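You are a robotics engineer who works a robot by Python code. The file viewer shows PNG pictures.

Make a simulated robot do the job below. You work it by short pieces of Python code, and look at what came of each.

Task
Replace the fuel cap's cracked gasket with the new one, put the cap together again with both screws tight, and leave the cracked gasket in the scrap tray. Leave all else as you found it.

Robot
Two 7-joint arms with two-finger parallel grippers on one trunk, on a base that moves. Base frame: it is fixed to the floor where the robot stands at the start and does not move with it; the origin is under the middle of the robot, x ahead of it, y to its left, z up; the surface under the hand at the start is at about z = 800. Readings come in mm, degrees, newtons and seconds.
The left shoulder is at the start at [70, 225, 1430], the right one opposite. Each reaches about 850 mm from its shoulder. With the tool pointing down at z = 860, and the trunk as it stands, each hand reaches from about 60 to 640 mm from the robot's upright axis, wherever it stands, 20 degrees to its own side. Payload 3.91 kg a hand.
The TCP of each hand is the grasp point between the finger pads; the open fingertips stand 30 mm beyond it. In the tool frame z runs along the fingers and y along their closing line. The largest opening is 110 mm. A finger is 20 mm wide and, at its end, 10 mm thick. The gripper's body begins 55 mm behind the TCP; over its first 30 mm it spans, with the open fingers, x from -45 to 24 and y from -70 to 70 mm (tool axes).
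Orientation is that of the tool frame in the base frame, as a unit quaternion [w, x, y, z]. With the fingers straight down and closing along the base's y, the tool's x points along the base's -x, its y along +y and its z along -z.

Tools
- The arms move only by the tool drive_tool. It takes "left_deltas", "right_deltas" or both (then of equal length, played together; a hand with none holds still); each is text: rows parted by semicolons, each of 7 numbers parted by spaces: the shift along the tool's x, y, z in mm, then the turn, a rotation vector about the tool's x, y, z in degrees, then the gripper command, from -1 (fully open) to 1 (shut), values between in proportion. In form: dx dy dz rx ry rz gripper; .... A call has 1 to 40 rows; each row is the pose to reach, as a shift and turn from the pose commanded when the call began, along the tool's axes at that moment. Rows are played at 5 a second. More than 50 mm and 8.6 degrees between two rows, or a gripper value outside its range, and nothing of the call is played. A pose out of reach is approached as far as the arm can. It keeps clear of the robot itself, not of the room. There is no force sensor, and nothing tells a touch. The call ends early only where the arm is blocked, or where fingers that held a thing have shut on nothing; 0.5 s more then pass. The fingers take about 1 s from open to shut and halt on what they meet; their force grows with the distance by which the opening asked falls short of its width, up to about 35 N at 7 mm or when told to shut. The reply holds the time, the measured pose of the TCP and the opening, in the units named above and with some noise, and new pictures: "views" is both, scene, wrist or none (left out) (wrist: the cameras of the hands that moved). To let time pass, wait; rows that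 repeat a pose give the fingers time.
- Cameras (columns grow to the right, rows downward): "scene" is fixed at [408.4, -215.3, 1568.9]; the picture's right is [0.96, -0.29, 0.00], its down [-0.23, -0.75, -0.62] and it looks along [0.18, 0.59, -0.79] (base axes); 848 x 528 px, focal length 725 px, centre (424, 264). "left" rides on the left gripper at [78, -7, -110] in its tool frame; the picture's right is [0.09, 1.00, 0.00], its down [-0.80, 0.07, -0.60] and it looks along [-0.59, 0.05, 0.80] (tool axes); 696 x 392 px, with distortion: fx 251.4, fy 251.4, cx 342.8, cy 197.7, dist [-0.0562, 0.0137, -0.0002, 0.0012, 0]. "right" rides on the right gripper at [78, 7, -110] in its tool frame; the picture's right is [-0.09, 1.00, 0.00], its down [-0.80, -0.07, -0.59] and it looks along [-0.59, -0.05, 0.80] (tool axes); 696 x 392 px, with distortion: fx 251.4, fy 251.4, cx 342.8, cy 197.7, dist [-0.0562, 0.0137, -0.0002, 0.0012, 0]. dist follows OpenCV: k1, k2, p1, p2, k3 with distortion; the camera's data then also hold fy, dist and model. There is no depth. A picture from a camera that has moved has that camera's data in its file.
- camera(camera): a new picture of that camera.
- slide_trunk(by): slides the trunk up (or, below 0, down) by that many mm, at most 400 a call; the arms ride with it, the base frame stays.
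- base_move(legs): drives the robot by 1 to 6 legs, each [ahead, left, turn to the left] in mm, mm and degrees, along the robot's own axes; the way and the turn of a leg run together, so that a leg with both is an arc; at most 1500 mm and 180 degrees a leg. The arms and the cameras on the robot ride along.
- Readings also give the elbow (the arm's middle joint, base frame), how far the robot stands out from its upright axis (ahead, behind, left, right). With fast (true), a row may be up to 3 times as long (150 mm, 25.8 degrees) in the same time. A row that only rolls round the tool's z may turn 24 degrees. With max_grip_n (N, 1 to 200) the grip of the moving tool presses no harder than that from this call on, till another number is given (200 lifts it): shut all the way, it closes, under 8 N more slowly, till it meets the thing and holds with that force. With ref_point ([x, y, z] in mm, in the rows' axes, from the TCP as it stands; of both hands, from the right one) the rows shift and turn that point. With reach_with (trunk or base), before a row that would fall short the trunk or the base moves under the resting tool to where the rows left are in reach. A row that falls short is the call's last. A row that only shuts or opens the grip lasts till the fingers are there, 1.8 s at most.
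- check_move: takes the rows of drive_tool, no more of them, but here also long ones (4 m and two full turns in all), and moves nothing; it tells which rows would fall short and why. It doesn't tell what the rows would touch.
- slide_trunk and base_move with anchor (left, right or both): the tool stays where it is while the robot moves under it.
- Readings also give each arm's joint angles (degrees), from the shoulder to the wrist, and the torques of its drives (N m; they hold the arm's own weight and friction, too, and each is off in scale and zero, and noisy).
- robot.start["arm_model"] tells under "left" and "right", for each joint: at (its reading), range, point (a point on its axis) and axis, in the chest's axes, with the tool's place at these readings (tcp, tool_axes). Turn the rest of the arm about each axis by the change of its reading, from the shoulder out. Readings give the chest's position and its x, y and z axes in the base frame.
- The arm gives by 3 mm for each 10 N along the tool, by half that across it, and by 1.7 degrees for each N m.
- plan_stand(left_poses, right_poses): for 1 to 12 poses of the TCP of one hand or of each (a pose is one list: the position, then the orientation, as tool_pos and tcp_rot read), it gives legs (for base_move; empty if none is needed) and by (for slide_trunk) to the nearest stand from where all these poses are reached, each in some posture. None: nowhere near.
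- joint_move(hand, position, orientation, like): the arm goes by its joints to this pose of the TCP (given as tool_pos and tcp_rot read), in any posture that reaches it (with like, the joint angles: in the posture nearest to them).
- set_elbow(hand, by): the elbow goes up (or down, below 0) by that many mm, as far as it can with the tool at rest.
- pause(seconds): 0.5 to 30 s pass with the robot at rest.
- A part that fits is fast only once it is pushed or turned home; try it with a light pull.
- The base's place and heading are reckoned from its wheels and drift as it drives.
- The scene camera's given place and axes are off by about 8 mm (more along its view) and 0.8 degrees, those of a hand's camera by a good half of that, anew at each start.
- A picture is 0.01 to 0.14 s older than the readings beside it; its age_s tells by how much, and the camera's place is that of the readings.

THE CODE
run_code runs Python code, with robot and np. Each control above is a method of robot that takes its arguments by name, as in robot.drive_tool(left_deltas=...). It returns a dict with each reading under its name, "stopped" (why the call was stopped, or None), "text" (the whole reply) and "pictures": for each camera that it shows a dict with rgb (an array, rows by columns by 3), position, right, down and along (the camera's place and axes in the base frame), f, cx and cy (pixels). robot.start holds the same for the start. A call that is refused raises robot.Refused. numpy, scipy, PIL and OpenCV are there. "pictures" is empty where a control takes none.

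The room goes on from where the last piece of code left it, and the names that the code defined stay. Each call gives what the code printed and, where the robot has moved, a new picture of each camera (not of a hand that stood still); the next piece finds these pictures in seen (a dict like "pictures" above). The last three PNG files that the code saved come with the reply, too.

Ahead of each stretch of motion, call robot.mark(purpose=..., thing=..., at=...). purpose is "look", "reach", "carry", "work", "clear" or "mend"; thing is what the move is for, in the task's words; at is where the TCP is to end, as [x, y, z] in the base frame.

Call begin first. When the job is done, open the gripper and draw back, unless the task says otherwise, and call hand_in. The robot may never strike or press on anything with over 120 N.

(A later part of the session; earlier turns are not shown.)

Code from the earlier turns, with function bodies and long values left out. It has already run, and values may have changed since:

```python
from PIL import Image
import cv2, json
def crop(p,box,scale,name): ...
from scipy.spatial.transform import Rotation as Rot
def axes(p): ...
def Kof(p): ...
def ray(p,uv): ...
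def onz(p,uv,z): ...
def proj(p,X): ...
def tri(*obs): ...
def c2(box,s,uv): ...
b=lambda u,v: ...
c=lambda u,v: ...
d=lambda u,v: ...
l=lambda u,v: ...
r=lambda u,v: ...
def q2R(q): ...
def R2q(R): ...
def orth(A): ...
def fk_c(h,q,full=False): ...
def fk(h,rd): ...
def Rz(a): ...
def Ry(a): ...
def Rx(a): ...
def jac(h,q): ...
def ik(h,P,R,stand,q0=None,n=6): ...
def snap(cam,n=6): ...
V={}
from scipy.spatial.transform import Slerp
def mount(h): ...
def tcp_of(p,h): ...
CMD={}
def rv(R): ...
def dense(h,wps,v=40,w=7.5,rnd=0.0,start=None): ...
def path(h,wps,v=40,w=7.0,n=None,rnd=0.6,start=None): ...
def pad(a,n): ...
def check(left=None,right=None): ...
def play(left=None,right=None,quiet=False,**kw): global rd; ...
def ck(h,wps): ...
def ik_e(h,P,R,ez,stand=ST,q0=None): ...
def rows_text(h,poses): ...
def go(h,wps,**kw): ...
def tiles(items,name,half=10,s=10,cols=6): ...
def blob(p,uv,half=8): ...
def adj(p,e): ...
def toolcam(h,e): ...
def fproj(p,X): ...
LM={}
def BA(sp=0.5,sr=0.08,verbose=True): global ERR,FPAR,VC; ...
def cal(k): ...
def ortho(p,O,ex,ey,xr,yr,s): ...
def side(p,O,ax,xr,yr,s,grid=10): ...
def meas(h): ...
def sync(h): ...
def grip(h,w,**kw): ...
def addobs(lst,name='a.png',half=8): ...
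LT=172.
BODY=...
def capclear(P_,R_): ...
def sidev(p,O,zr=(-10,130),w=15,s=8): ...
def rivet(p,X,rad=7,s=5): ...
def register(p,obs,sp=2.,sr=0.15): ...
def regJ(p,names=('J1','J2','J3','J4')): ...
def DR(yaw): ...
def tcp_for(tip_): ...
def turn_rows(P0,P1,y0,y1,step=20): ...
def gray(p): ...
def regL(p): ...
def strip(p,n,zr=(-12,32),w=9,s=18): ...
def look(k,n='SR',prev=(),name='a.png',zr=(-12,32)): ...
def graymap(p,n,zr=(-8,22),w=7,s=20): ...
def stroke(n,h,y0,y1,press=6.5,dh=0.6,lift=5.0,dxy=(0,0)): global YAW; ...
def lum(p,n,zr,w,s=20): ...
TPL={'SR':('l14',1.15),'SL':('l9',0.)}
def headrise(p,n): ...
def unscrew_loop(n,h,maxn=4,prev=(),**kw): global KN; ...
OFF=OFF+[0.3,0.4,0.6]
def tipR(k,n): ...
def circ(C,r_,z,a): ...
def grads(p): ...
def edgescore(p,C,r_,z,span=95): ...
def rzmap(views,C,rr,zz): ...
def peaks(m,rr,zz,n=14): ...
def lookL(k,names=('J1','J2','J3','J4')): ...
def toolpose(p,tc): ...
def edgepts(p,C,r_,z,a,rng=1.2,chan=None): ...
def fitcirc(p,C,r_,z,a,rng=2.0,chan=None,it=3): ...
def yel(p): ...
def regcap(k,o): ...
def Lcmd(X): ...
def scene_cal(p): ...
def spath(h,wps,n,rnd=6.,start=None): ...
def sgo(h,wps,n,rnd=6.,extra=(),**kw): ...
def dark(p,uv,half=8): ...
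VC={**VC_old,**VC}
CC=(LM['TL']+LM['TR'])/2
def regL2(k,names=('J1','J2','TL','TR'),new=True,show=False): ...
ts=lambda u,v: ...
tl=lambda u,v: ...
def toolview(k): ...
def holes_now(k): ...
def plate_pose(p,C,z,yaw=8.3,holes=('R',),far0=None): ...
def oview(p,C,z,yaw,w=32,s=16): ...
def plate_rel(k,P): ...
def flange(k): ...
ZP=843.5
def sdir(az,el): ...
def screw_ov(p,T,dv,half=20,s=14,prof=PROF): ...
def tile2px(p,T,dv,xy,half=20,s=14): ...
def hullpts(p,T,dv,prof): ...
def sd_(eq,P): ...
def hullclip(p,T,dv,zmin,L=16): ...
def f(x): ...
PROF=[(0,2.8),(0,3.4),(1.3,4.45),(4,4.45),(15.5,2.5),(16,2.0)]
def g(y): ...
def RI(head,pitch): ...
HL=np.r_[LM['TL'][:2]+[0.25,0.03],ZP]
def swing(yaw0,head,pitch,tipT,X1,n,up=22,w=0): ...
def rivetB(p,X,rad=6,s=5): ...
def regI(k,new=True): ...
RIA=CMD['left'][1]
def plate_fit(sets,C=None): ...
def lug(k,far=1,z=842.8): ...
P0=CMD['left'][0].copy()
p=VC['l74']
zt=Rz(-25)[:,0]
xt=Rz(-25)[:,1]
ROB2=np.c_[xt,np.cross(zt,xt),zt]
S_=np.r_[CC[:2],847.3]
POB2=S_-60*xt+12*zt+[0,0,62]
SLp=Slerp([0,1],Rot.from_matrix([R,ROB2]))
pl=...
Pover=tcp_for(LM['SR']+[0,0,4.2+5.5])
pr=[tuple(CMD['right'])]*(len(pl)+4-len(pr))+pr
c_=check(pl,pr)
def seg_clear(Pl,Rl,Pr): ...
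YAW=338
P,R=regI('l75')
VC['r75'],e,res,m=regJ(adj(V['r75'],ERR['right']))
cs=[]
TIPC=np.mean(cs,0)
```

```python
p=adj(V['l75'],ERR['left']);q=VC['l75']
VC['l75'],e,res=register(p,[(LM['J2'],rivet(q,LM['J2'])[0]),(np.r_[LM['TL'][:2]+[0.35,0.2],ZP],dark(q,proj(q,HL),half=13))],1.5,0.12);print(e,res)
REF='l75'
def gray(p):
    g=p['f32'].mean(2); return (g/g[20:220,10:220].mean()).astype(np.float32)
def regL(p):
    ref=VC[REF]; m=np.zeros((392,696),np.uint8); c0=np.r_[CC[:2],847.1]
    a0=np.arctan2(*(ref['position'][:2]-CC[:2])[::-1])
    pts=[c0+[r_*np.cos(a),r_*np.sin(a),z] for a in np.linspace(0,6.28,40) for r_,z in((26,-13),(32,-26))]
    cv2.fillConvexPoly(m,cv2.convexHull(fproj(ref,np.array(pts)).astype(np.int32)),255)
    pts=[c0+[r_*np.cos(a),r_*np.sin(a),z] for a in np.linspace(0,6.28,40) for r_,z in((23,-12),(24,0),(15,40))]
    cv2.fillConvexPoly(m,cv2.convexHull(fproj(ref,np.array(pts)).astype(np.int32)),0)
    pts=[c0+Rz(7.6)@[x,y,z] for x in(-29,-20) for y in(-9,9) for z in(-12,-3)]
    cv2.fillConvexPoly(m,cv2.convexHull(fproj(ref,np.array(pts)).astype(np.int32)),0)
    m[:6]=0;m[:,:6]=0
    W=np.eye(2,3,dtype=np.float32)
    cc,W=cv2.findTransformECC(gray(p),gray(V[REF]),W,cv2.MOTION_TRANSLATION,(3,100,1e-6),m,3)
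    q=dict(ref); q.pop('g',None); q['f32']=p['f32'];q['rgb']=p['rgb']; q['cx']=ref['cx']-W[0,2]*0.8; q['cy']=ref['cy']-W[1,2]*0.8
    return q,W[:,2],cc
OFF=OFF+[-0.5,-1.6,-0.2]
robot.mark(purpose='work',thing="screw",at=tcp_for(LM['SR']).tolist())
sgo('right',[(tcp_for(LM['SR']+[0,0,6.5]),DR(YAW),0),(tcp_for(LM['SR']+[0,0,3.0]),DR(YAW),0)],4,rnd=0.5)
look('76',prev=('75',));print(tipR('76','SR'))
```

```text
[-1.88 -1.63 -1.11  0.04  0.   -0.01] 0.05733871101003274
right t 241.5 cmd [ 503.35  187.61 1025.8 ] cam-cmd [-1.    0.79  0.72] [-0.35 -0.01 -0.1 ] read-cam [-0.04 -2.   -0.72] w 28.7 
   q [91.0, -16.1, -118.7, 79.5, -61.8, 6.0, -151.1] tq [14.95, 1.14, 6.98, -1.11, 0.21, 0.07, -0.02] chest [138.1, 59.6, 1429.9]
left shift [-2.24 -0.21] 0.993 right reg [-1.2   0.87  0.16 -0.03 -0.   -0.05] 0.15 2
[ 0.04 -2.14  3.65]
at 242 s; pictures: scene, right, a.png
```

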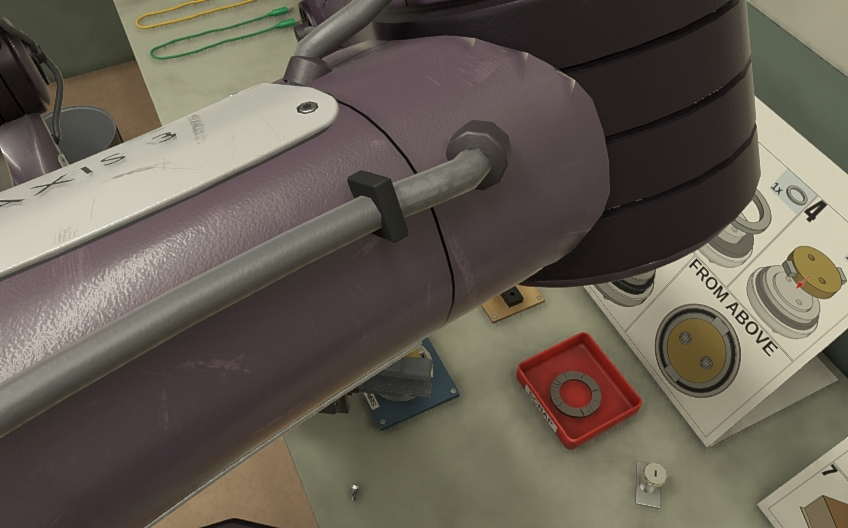

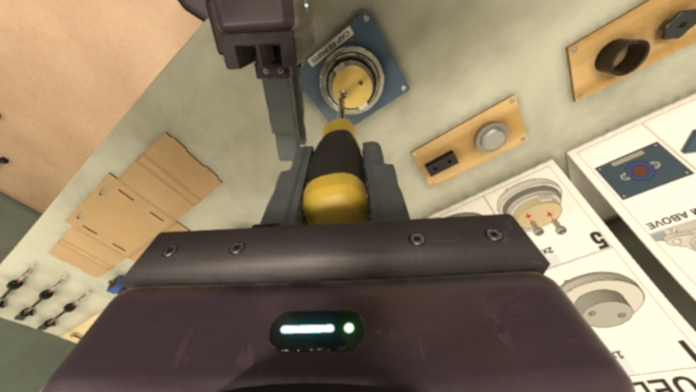

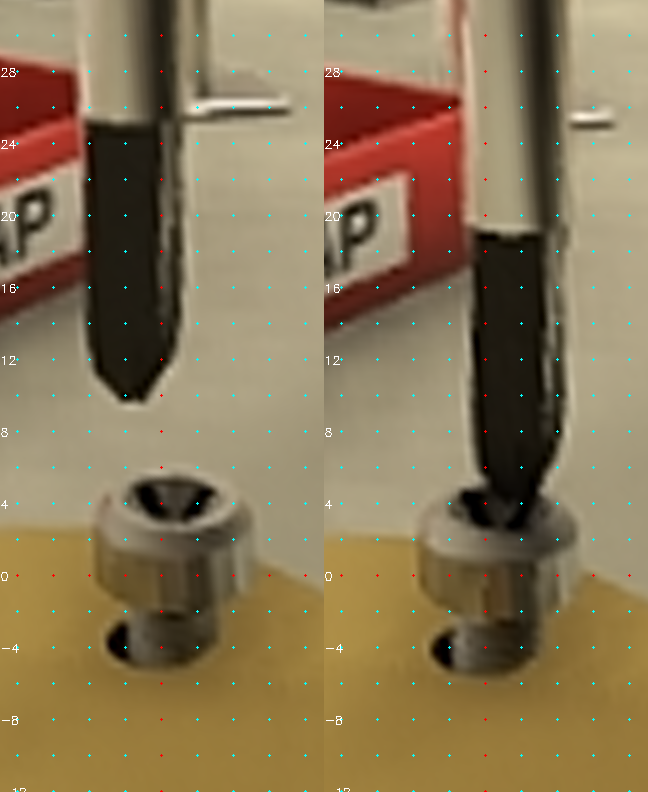

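```python
import inspect
print(LT, TIPC, REF, TPL)
look('77','SR',prev=('75','76'))
print(tipR('77','SR'))
Image.fromarray(V['l77']['rgb']).resize((1392,784),Image.BICUBIC).save('b.png')
Image.fromarray(V['r77']['rgb']).resize((1392,784),Image.BICUBIC).save('c.png')
```

```text
172.0 [  -1.93 -112.21  274.53] l75 {'SR': ('l14', 1.15), 'SL': ('l22', 0.7)}
left shift [-2.23 -0.2 ] 0.993 right reg [-1.2   0.87  0.16 -0.03 -0.   -0.05] 0.15 2
[ 0.04 -2.14  3.65]
at 242 s; pictures: a.png, b.png, c.png
```

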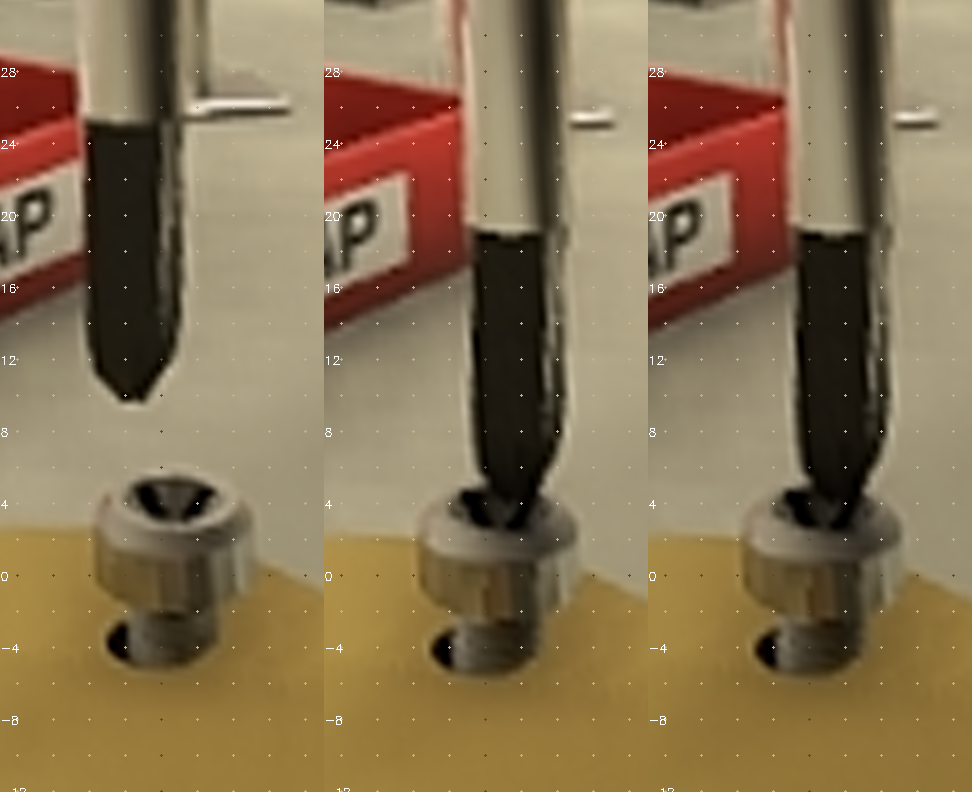

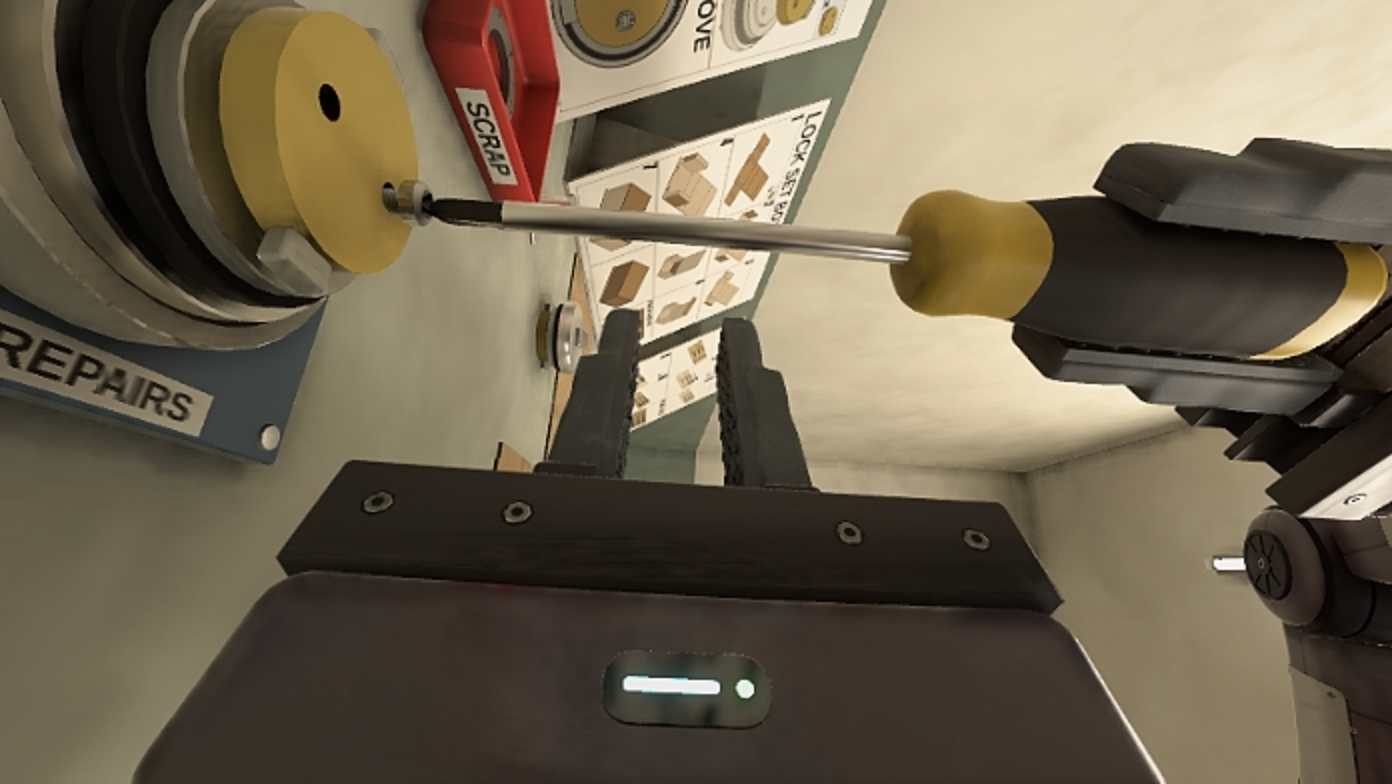

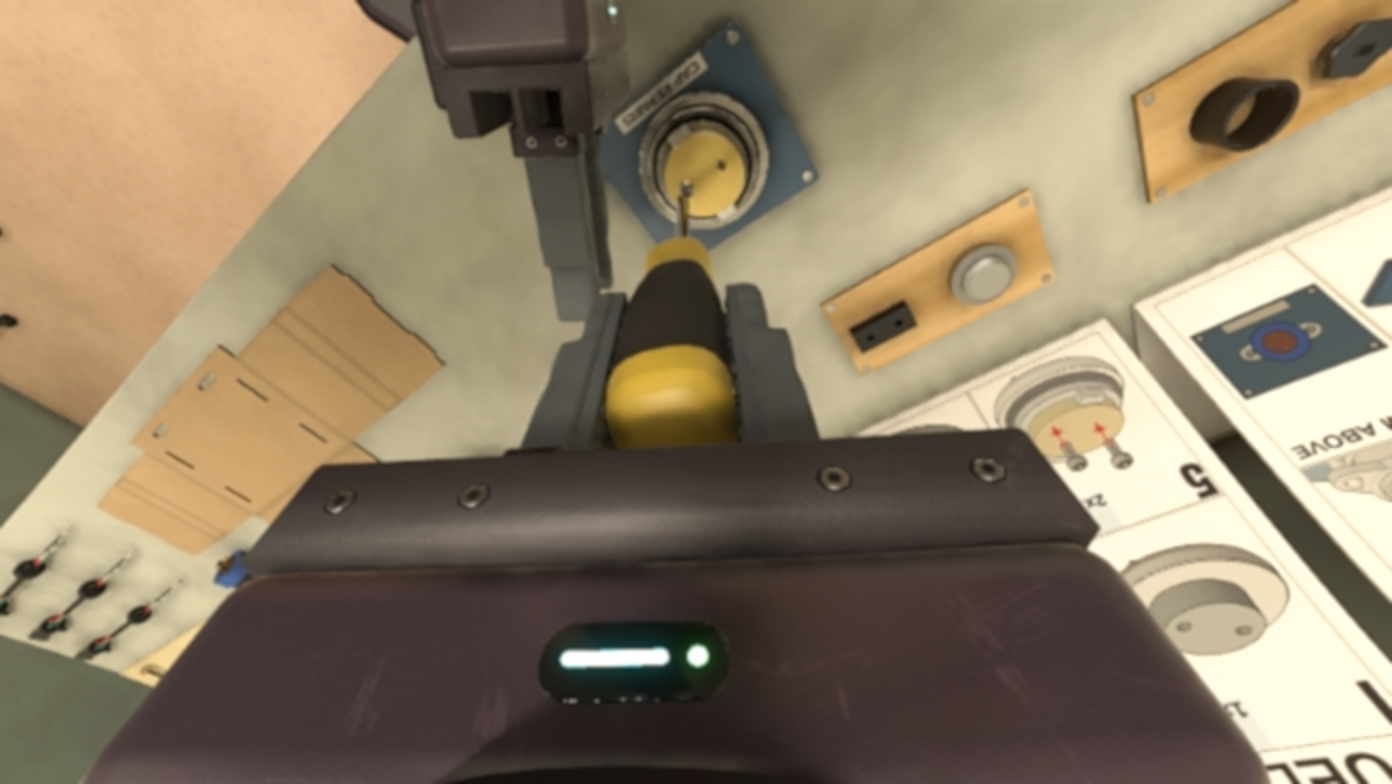

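```python
OFF=OFF+np.array([0,1.1,0])
P1=tcp_for(LM['SR']+[0,0,1.5])
robot.mark(purpose='work',thing='first screw',at=[float(x) for x in P1])
play(right=[(P1,DR(YAW),0),(P1,DR(YAW),0)])
look('78','SR',prev=('75','77'))
print(tipR('78','SR'))
```

```text
right t 242.1 cmd [ 503.35  188.71 1024.3 ] cam-cmd [-0.78  0.09  0.36] [-0.32 -0.13 -0.14] read-cam [-0.96 -0.1   1.04] w 28.7 
   q [90.8, -16.4, -118.9, 79.3, -61.7, 5.8, -151.0] tq [14.06, 0.78, 6.67, -1.01, 0.12, 0.08, 0.0] chest [138.2, 59.7, 1429.9]
left shift [-2.05 -0.32] 0.993 right reg [-1.2   0.05 -0.94  0.01 -0.02 -0.03] 0.1 2
[-0.71 -1.    2.13]
at 242 s; pictures: scene, a.png
```

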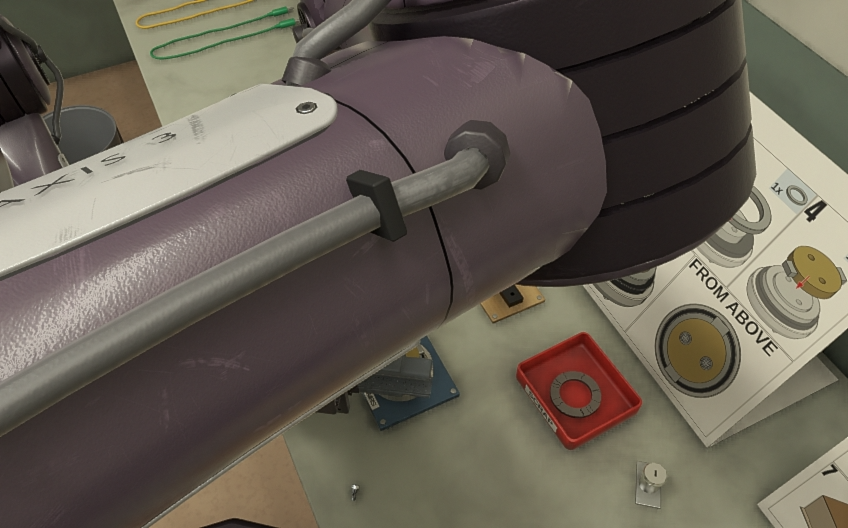

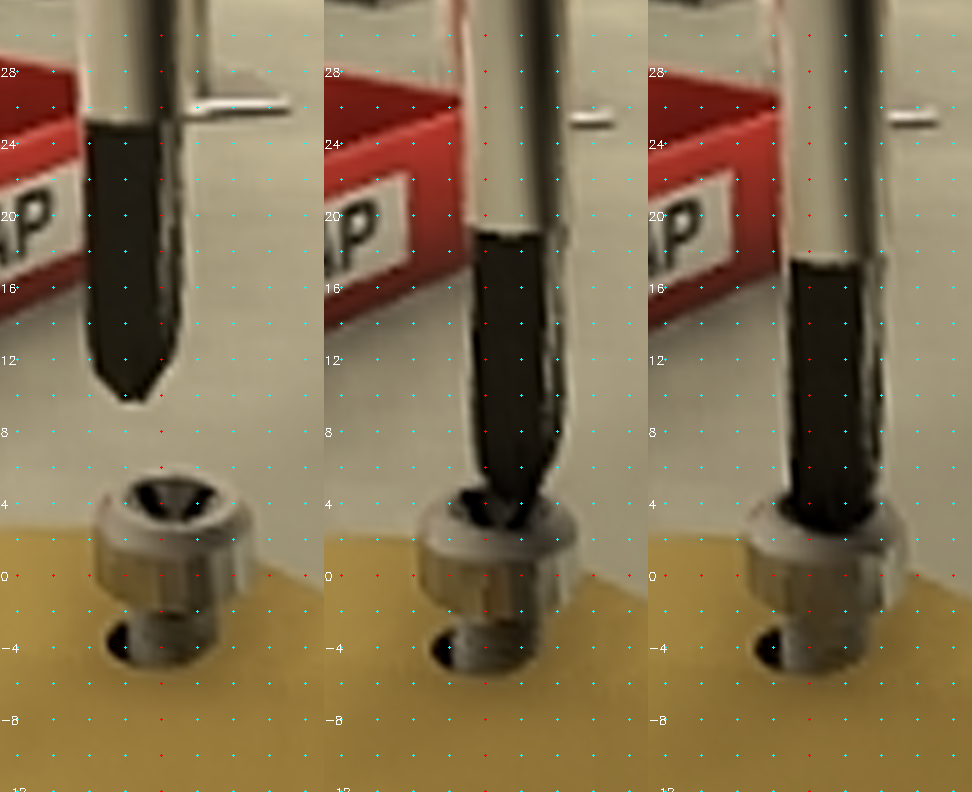

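```python
OFF=OFF+np.array([0.4,0.8,0])
P1=tcp_for(LM['SR']+[0,0,0.5]);P2=tcp_for(LM['SR']+[0,0,-1.5])
robot.mark(purpose='work',thing='first screw',at=[float(x) for x in P2])
play(right=[(P1,DR(YAW),0),(P2,DR(YAW),0)])
look('79','SR',prev=('75','78'))
print(tipR('79','SR'))
```

```text
right t 242.7 cmd [ 503.75  189.51 1021.3 ] cam-cmd [-1.39 -0.18  1.92] [-0.45 -0.03 -0.16] read-cam [-1.05 -1.03  0.68] w 28.7 
   q [90.6, -16.8, -119.1, 78.6, -61.7, 6.0, -151.3] tq [13.37, 0.63, 6.14, -1.64, 0.19, 0.1, -0.02] chest [138.0, 59.4, 1429.9]
left shift [-1.59  0.15] 0.995 right reg [-0.91  0.63 -1.05 -0.01  0.02 -0.06] 0.24 2
[-0.6  -0.7   1.14]
at 243 s; pictures: scene, a.png
```

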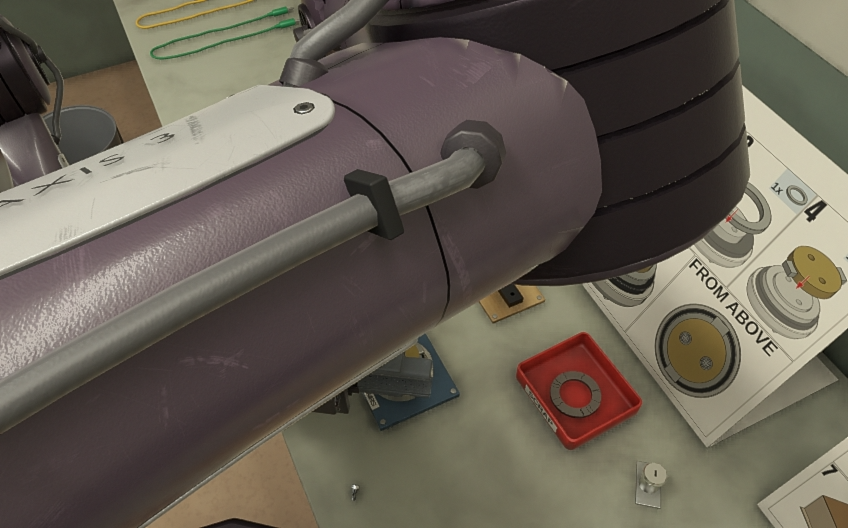

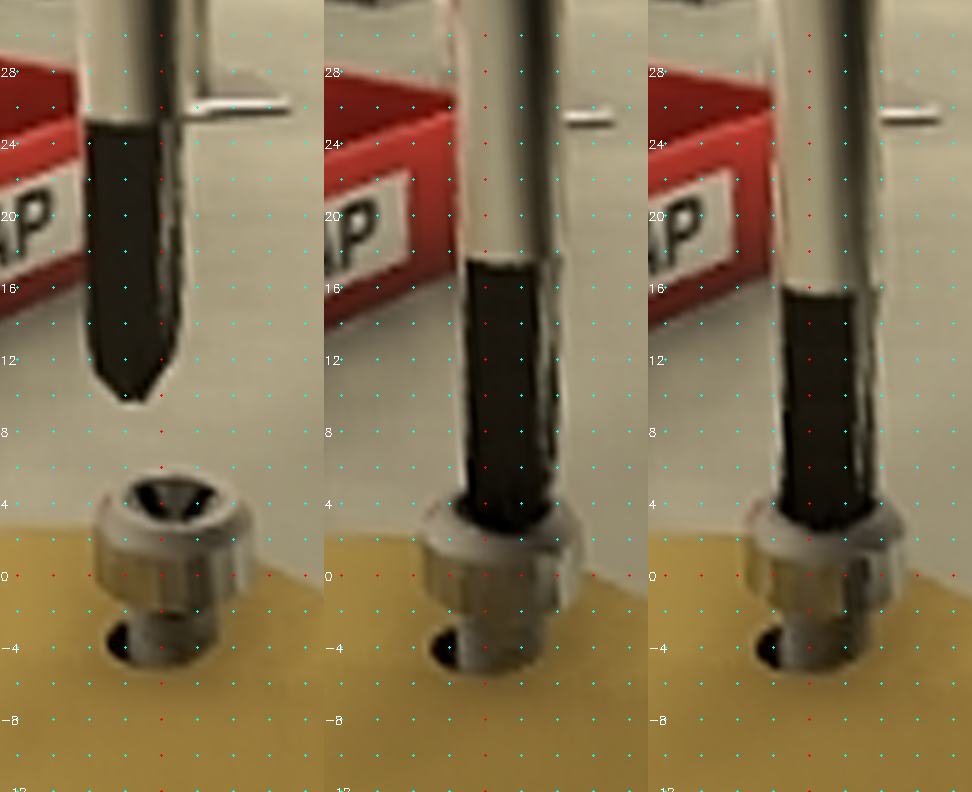

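```python
P0=CMD['right'][0]; Pp=tcp_for(LM['SR']+[0,0,4.2-6.8])
rows=turn_rows(Pp+[0,0,0.3],Pp,YAW,58,22)
print(check(right=rows))
robot.mark(purpose='work',thing='first screw',at=[float(x) for x in Pp])
play(right=rows); YAW=58
look('80','SR',prev=('75','79'))
print(tipR('80','SR'))
Image.fromarray(V['l80']['rgb']).resize((1392,784),Image.BICUBIC).save('b.png')
```

```text
every row is in reach
right t 246.0 cmd [ 503.75  189.51 1020.2 ] cam-cmd [-2.06 -1.72  1.89] [-0.1   0.   -0.14] read-cam [-0.39  0.41  1.  ] w 28.7 
   q [76.6, -11.3, -103.3, 74.5, -76.3, -10.0, 118.1] tq [12.83, -1.51, 6.52, 0.8, 0.42, 0.15, -0.02] chest [139.0, 61.0, 1430.9]
left shift [-1.84  0.08] 0.993 right reg [-0.69  0.78 -1.07 -0.01  0.01 -0.09] 0.19 2
[ 0.11 -0.25  0.11]
at 246 s; pictures: scene, right, a.png, b.png
```

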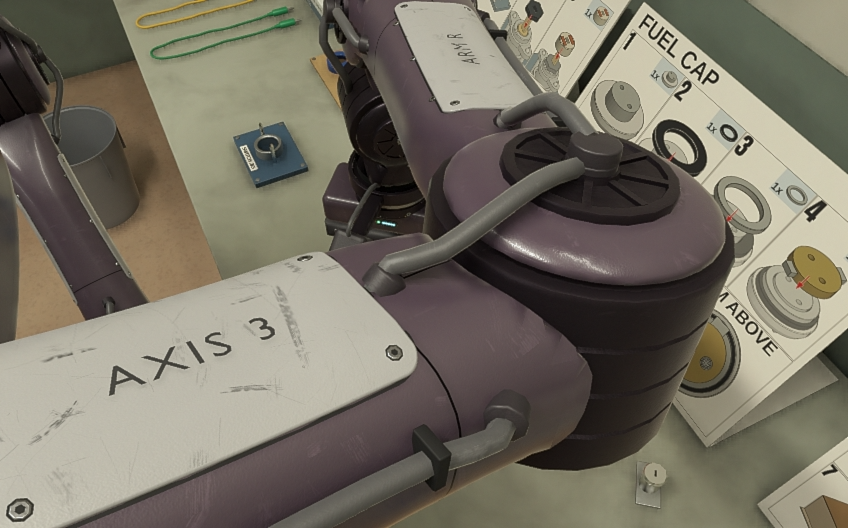

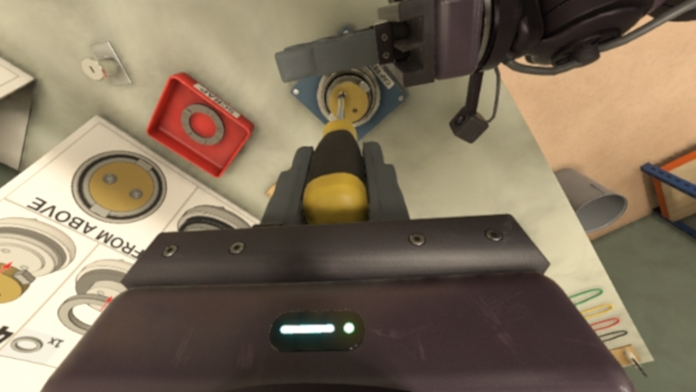

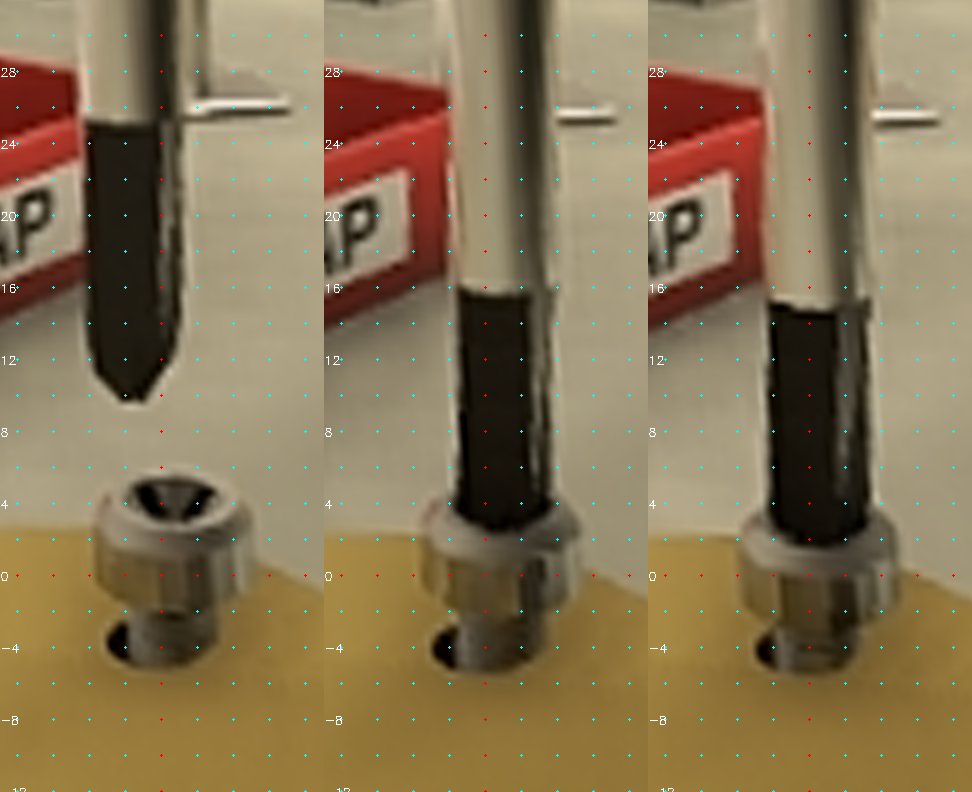

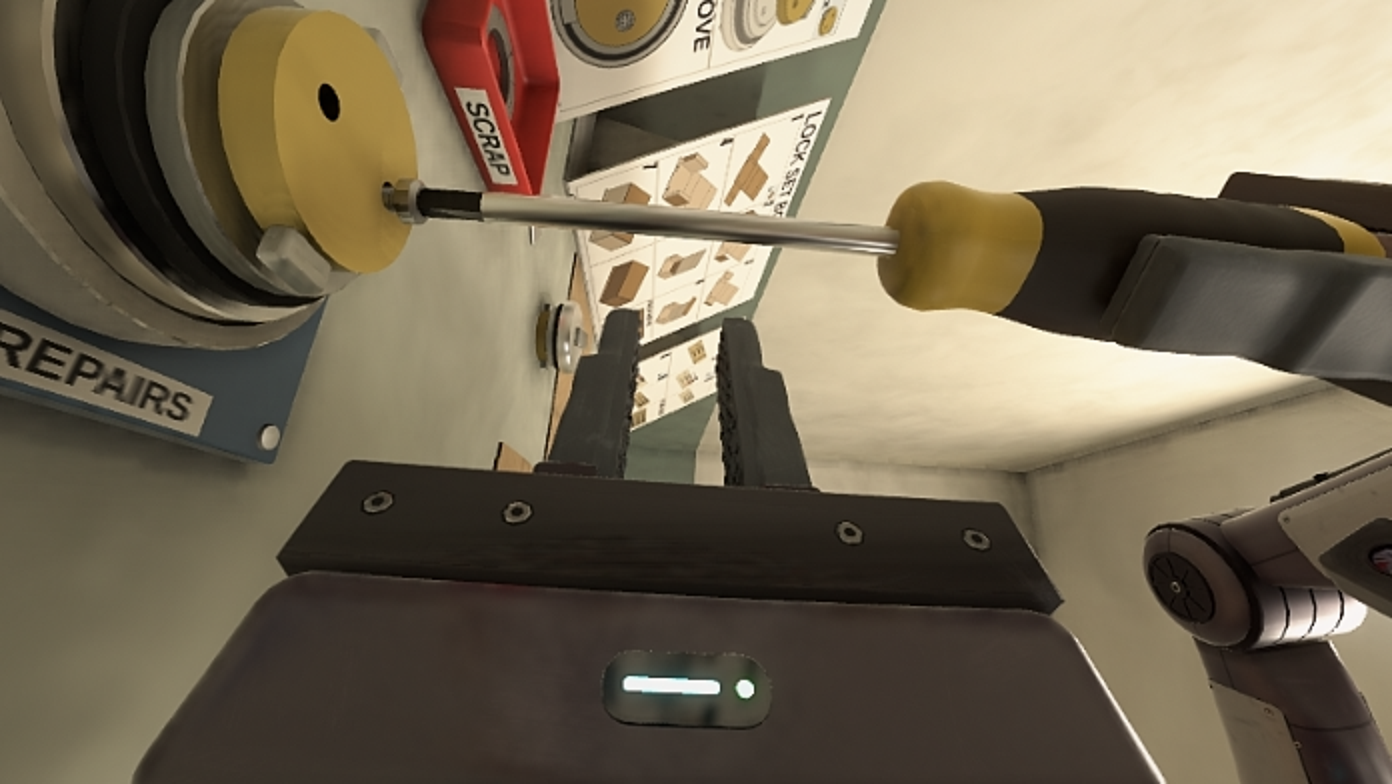

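```python
OFF=np.array([0.9,1.5,3.7])
B=LM['SR']+[0,0,3.5]
Pu=tcp_for(B+[0,0,4.5])
rows=[(tcp_for(B+[0,0,-1]),DR(58),0),(Pu,DR(58),0)]+turn_rows(Pu,Pu,58,338,23.5)
robot.mark(purpose='work',thing='first screw',at=[float(x) for x in Pu])
play(right=rows); YAW=338
look('81','SR',prev=('75','80'))
print(tipR('81','SR'))
```

```text
right t 249.5 cmd [ 503.65  188.89 1030.8 ] cam-cmd [-0.95 -0.39 -0.9 ] [-0.07  0.12  0.04] read-cam [-0.69  0.1   2.7 ] w 28.7 
   q [94.7, -17.5, -121.6, 81.0, -57.8, 9.4, -148.2] tq [14.52, 1.89, 6.77, -1.47, 0.21, 0.04, -0.04] chest [139.5, 61.4, 1431.1]
left shift [-2.43 -0.3 ] 0.993 right reg [-0.82  0.35 -0.73 -0.   -0.01 -0.02] 0.1 2
[-0.77 -0.32  7.37]
at 249 s; pictures: scene, right, a.png
```

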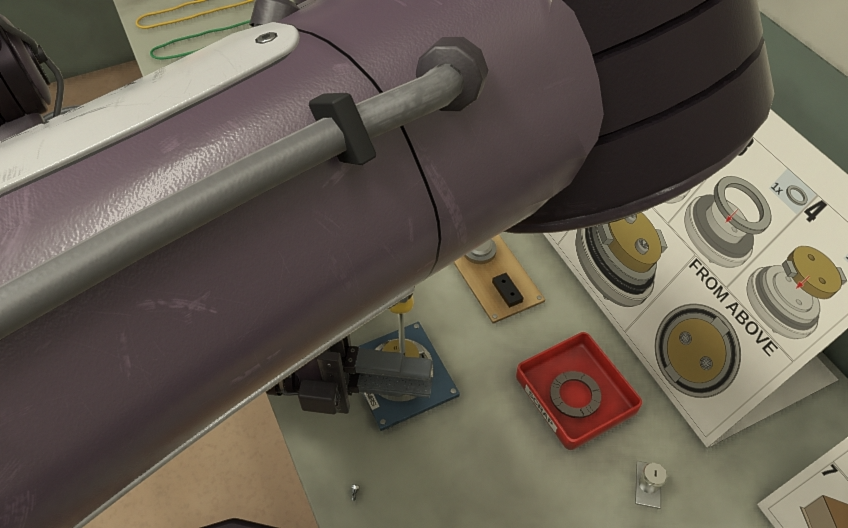

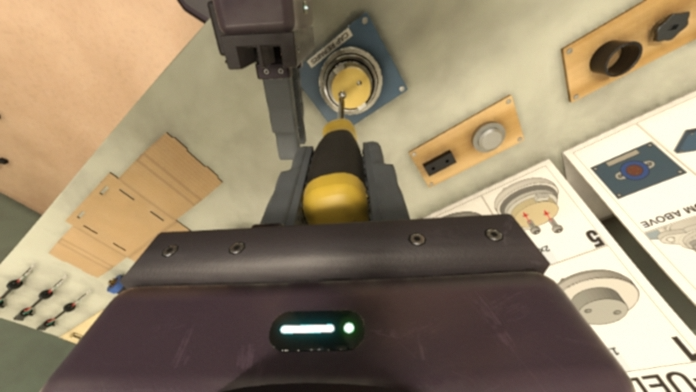

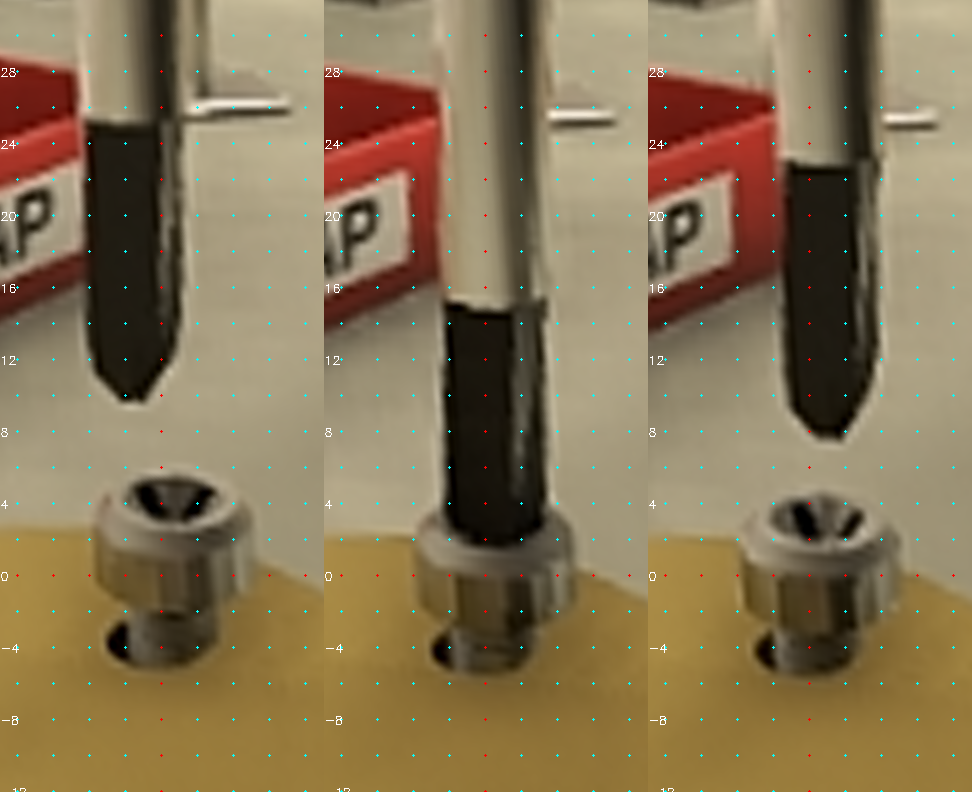

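```python
OFF=np.array([1.2,1.8,3.7])
robot.mark(purpose='work',thing='first screw',at=[float(x) for x in tcp_for(LM['SR']+[0,0,-3])])
TPL['SR']=('l81',3.2)
stroke('SR',3.5,338,58,press=6.8,dh=-0.6,lift=4.5)
look('82','SR',prev=('81',)); print(headrise(VC['l81'],'SR'),headrise(VC['l82'],'SR'),tipR('82','SR'))
h82=headrise(VC['l82'],'SR')[0]-headrise(VC['l81'],'SR')[0]
if -0.95<h82<-0.3:
    stroke('SR',2.9,338,58,press=6.8,dh=-0.6,lift=4.5)
    look('83','SR',prev=('81','82')); print(headrise(VC['l83'],'SR'),tipR('83','SR'))
a=np.dstack([gray(V['l75']),gray(V['l81']),gray(V['l81'])]); a=(a-a.min())/(a.max()-a.min())*255
Image.fromarray(a.astype(np.uint8)).crop((0,0,330,250)).resize((1320,1000),Image.BICUBIC).save('b.png')
```

```text
right t 253.6 cmd [ 503.95  189.19 1030.2 ] cam-cmd [-0.77  0.54  0.48] [ 0.01 -0.09  0.03] read-cam [-0.67  0.16  0.22] w 28.7 
   q [79.8, -11.7, -105.4, 76.3, -74.6, -6.7, 120.3] tq [15.2, -1.56, 7.56, 0.41, 0.09, 0.14, -0.02] chest [139.3, 61.4, 1430.4]
left shift [-1.7   0.27] 0.994 right reg [-0.45 -1.41 -0.95  0.05 -0.01 -0.01] 0.03 2
(3.2, 0.0, 1.0) (2.65, -0.05, 0.92) [0.44 0.56 7.21]
right t 260.4 cmd [ 503.95  189.19 1029.6 ] cam-cmd [-0.66 -0.55 -0.58] [-0.09  0.22  0.03] read-cam [-0.49  0.96  2.08] w 28.7 
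   q [79.5, -11.8, -105.1, 75.7, -75.1, -6.7, 119.8] tq [14.44, -1.72, 7.15, 0.27, 0.13, 0.11, -0.05] chest [139.3, 61.2, 1431.2]
left shift [-1.63  0.61] 0.993 right reg [-0.31 -0.18 -1.63  0.03 -0.   -0.01] 0.11 2
(2.05, -0.15, 0.91) [-0.08 -0.14  6.87]
at 260 s; pictures: scene, right, a.png, b.png
```

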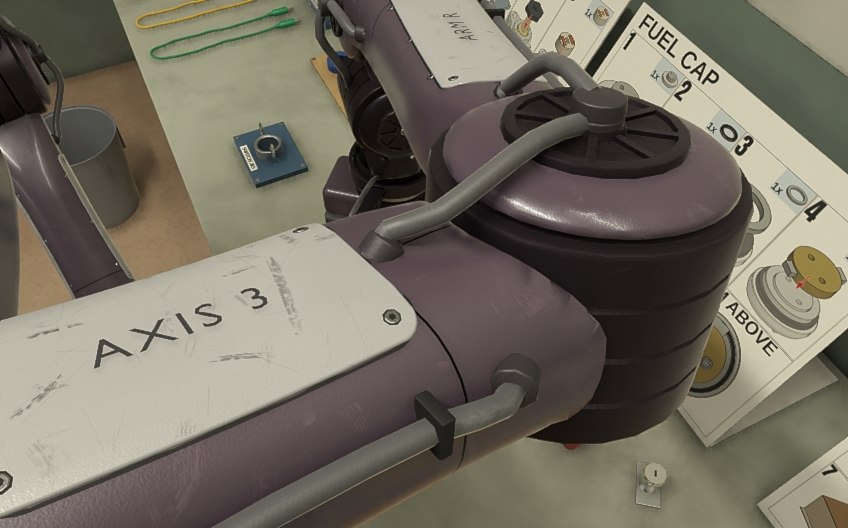

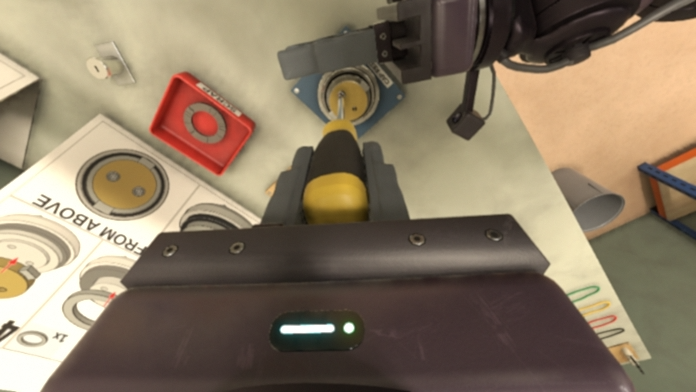

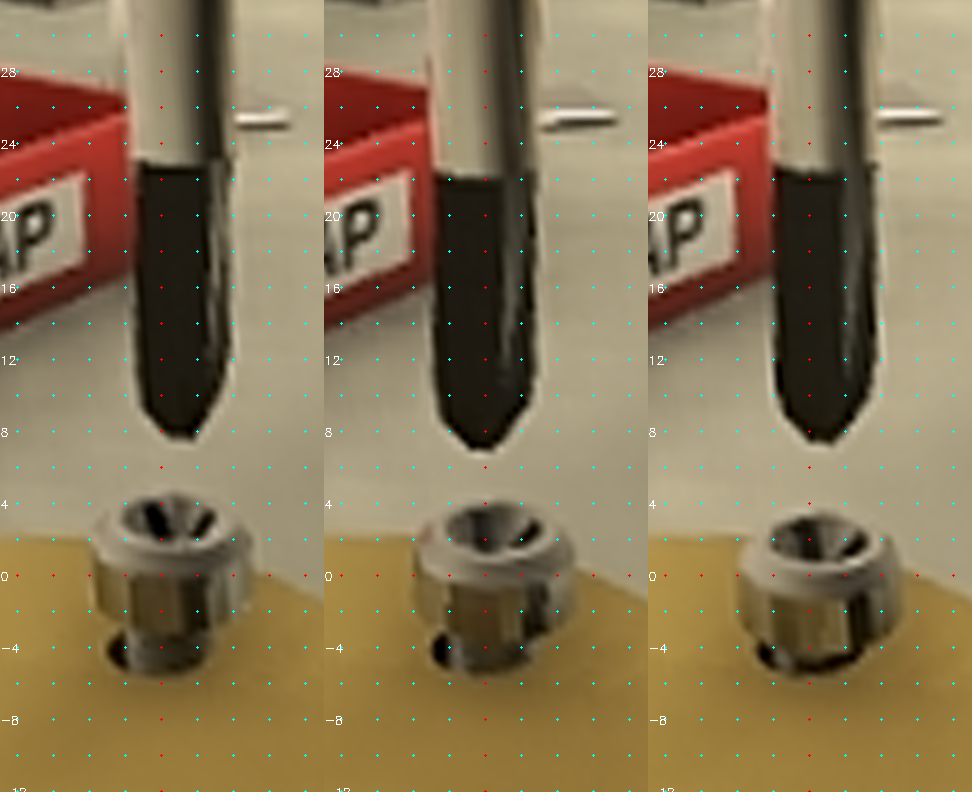

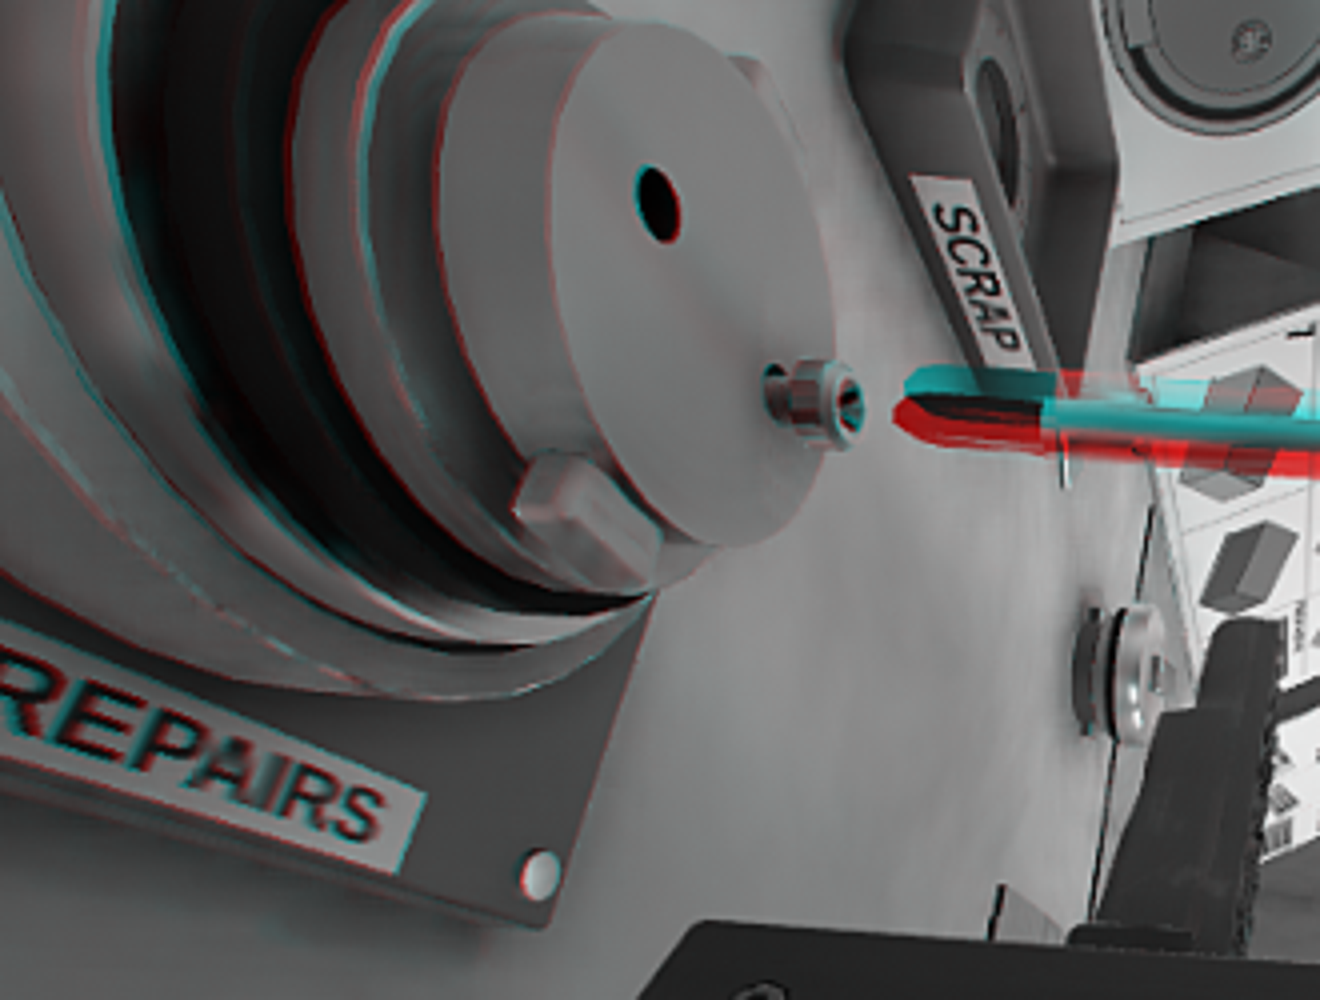

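```python
stroke('SR',2.3,338,58,press=6.8,dh=-0.6,lift=4.5)
look('84','SR',prev=('83',)); print(headrise(VC['l84'],'SR'),tipR('84','SR'))
if -0.95<headrise(VC['l84'],'SR')[0]-2.05<-0.3:
    stroke('SR',1.7,338,58,press=6.8,dh=-0.6,lift=4.5)
    look('85','SR',prev=('83','84')); print(headrise(VC['l85'],'SR'),tipR('85','SR'))
V['s85']=snap('scene',10); ps=scene_cal(V['s85'])
Image.fromarray(ortho(ps,[415.4,79,803],[0,-1,0],[-1,0,0],(-20,20),(-20,20),20)).save('b.png')
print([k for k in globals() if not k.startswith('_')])
```

```text
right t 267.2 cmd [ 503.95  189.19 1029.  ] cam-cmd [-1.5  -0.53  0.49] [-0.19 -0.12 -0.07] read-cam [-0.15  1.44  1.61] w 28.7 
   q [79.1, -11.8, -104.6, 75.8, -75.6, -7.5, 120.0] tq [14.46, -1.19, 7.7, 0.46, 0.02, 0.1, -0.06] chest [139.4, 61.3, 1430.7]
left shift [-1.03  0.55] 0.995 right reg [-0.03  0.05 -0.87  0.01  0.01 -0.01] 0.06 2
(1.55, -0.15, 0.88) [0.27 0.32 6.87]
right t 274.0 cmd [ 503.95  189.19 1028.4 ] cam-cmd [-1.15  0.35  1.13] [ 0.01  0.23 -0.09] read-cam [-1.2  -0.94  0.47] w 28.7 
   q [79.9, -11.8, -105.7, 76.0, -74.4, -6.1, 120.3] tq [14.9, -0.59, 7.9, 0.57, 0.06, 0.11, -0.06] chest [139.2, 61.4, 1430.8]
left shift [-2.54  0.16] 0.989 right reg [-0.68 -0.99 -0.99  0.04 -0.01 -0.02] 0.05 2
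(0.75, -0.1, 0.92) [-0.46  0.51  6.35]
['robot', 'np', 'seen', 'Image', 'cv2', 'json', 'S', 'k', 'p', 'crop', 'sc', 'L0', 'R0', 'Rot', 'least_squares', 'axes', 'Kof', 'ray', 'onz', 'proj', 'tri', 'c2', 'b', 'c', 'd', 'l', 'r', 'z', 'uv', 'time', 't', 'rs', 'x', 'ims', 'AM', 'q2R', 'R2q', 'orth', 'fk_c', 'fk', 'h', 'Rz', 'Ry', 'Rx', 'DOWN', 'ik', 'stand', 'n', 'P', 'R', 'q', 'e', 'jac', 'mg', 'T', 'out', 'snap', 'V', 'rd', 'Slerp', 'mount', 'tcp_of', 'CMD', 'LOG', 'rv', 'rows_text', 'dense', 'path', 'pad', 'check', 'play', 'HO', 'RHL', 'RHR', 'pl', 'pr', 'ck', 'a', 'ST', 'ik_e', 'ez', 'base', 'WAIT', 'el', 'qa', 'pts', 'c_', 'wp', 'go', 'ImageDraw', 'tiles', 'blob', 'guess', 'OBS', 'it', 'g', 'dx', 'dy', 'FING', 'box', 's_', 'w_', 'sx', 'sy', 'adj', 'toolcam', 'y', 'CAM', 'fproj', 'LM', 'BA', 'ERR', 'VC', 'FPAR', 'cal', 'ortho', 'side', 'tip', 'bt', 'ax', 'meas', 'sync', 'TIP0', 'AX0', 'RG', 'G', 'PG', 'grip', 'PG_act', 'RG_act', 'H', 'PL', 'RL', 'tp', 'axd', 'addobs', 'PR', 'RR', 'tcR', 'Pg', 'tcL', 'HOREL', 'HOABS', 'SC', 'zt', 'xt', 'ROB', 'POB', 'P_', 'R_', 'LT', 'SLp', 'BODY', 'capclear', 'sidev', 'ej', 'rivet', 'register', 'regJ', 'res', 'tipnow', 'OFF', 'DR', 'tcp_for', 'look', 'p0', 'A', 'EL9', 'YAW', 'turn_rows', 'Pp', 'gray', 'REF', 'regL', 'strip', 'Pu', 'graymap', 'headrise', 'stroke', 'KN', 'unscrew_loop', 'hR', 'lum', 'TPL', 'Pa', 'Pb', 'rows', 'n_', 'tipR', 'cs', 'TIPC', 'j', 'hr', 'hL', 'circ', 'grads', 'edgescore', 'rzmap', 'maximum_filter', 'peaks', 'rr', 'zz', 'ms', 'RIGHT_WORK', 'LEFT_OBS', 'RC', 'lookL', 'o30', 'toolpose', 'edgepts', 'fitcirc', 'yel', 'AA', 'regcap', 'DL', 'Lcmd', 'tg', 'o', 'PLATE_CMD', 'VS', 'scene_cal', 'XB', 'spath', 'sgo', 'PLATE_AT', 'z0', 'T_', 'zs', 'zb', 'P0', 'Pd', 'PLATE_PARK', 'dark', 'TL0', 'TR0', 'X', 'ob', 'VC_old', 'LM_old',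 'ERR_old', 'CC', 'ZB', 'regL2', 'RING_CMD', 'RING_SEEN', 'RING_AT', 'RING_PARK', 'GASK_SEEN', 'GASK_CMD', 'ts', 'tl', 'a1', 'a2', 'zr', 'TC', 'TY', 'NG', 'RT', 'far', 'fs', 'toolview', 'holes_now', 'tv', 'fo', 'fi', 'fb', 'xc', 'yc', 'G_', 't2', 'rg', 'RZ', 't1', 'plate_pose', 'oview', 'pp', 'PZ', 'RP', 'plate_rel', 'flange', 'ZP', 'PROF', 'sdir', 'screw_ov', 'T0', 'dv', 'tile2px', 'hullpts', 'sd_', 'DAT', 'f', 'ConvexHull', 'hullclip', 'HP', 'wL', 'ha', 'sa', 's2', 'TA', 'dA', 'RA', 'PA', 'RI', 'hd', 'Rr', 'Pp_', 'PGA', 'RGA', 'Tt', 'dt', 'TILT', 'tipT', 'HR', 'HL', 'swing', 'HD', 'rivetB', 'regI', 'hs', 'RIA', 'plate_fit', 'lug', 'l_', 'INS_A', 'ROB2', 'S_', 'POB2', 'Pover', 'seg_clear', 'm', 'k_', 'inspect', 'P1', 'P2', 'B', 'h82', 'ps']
at 274 s; pictures: scene, a.png, b.png
```

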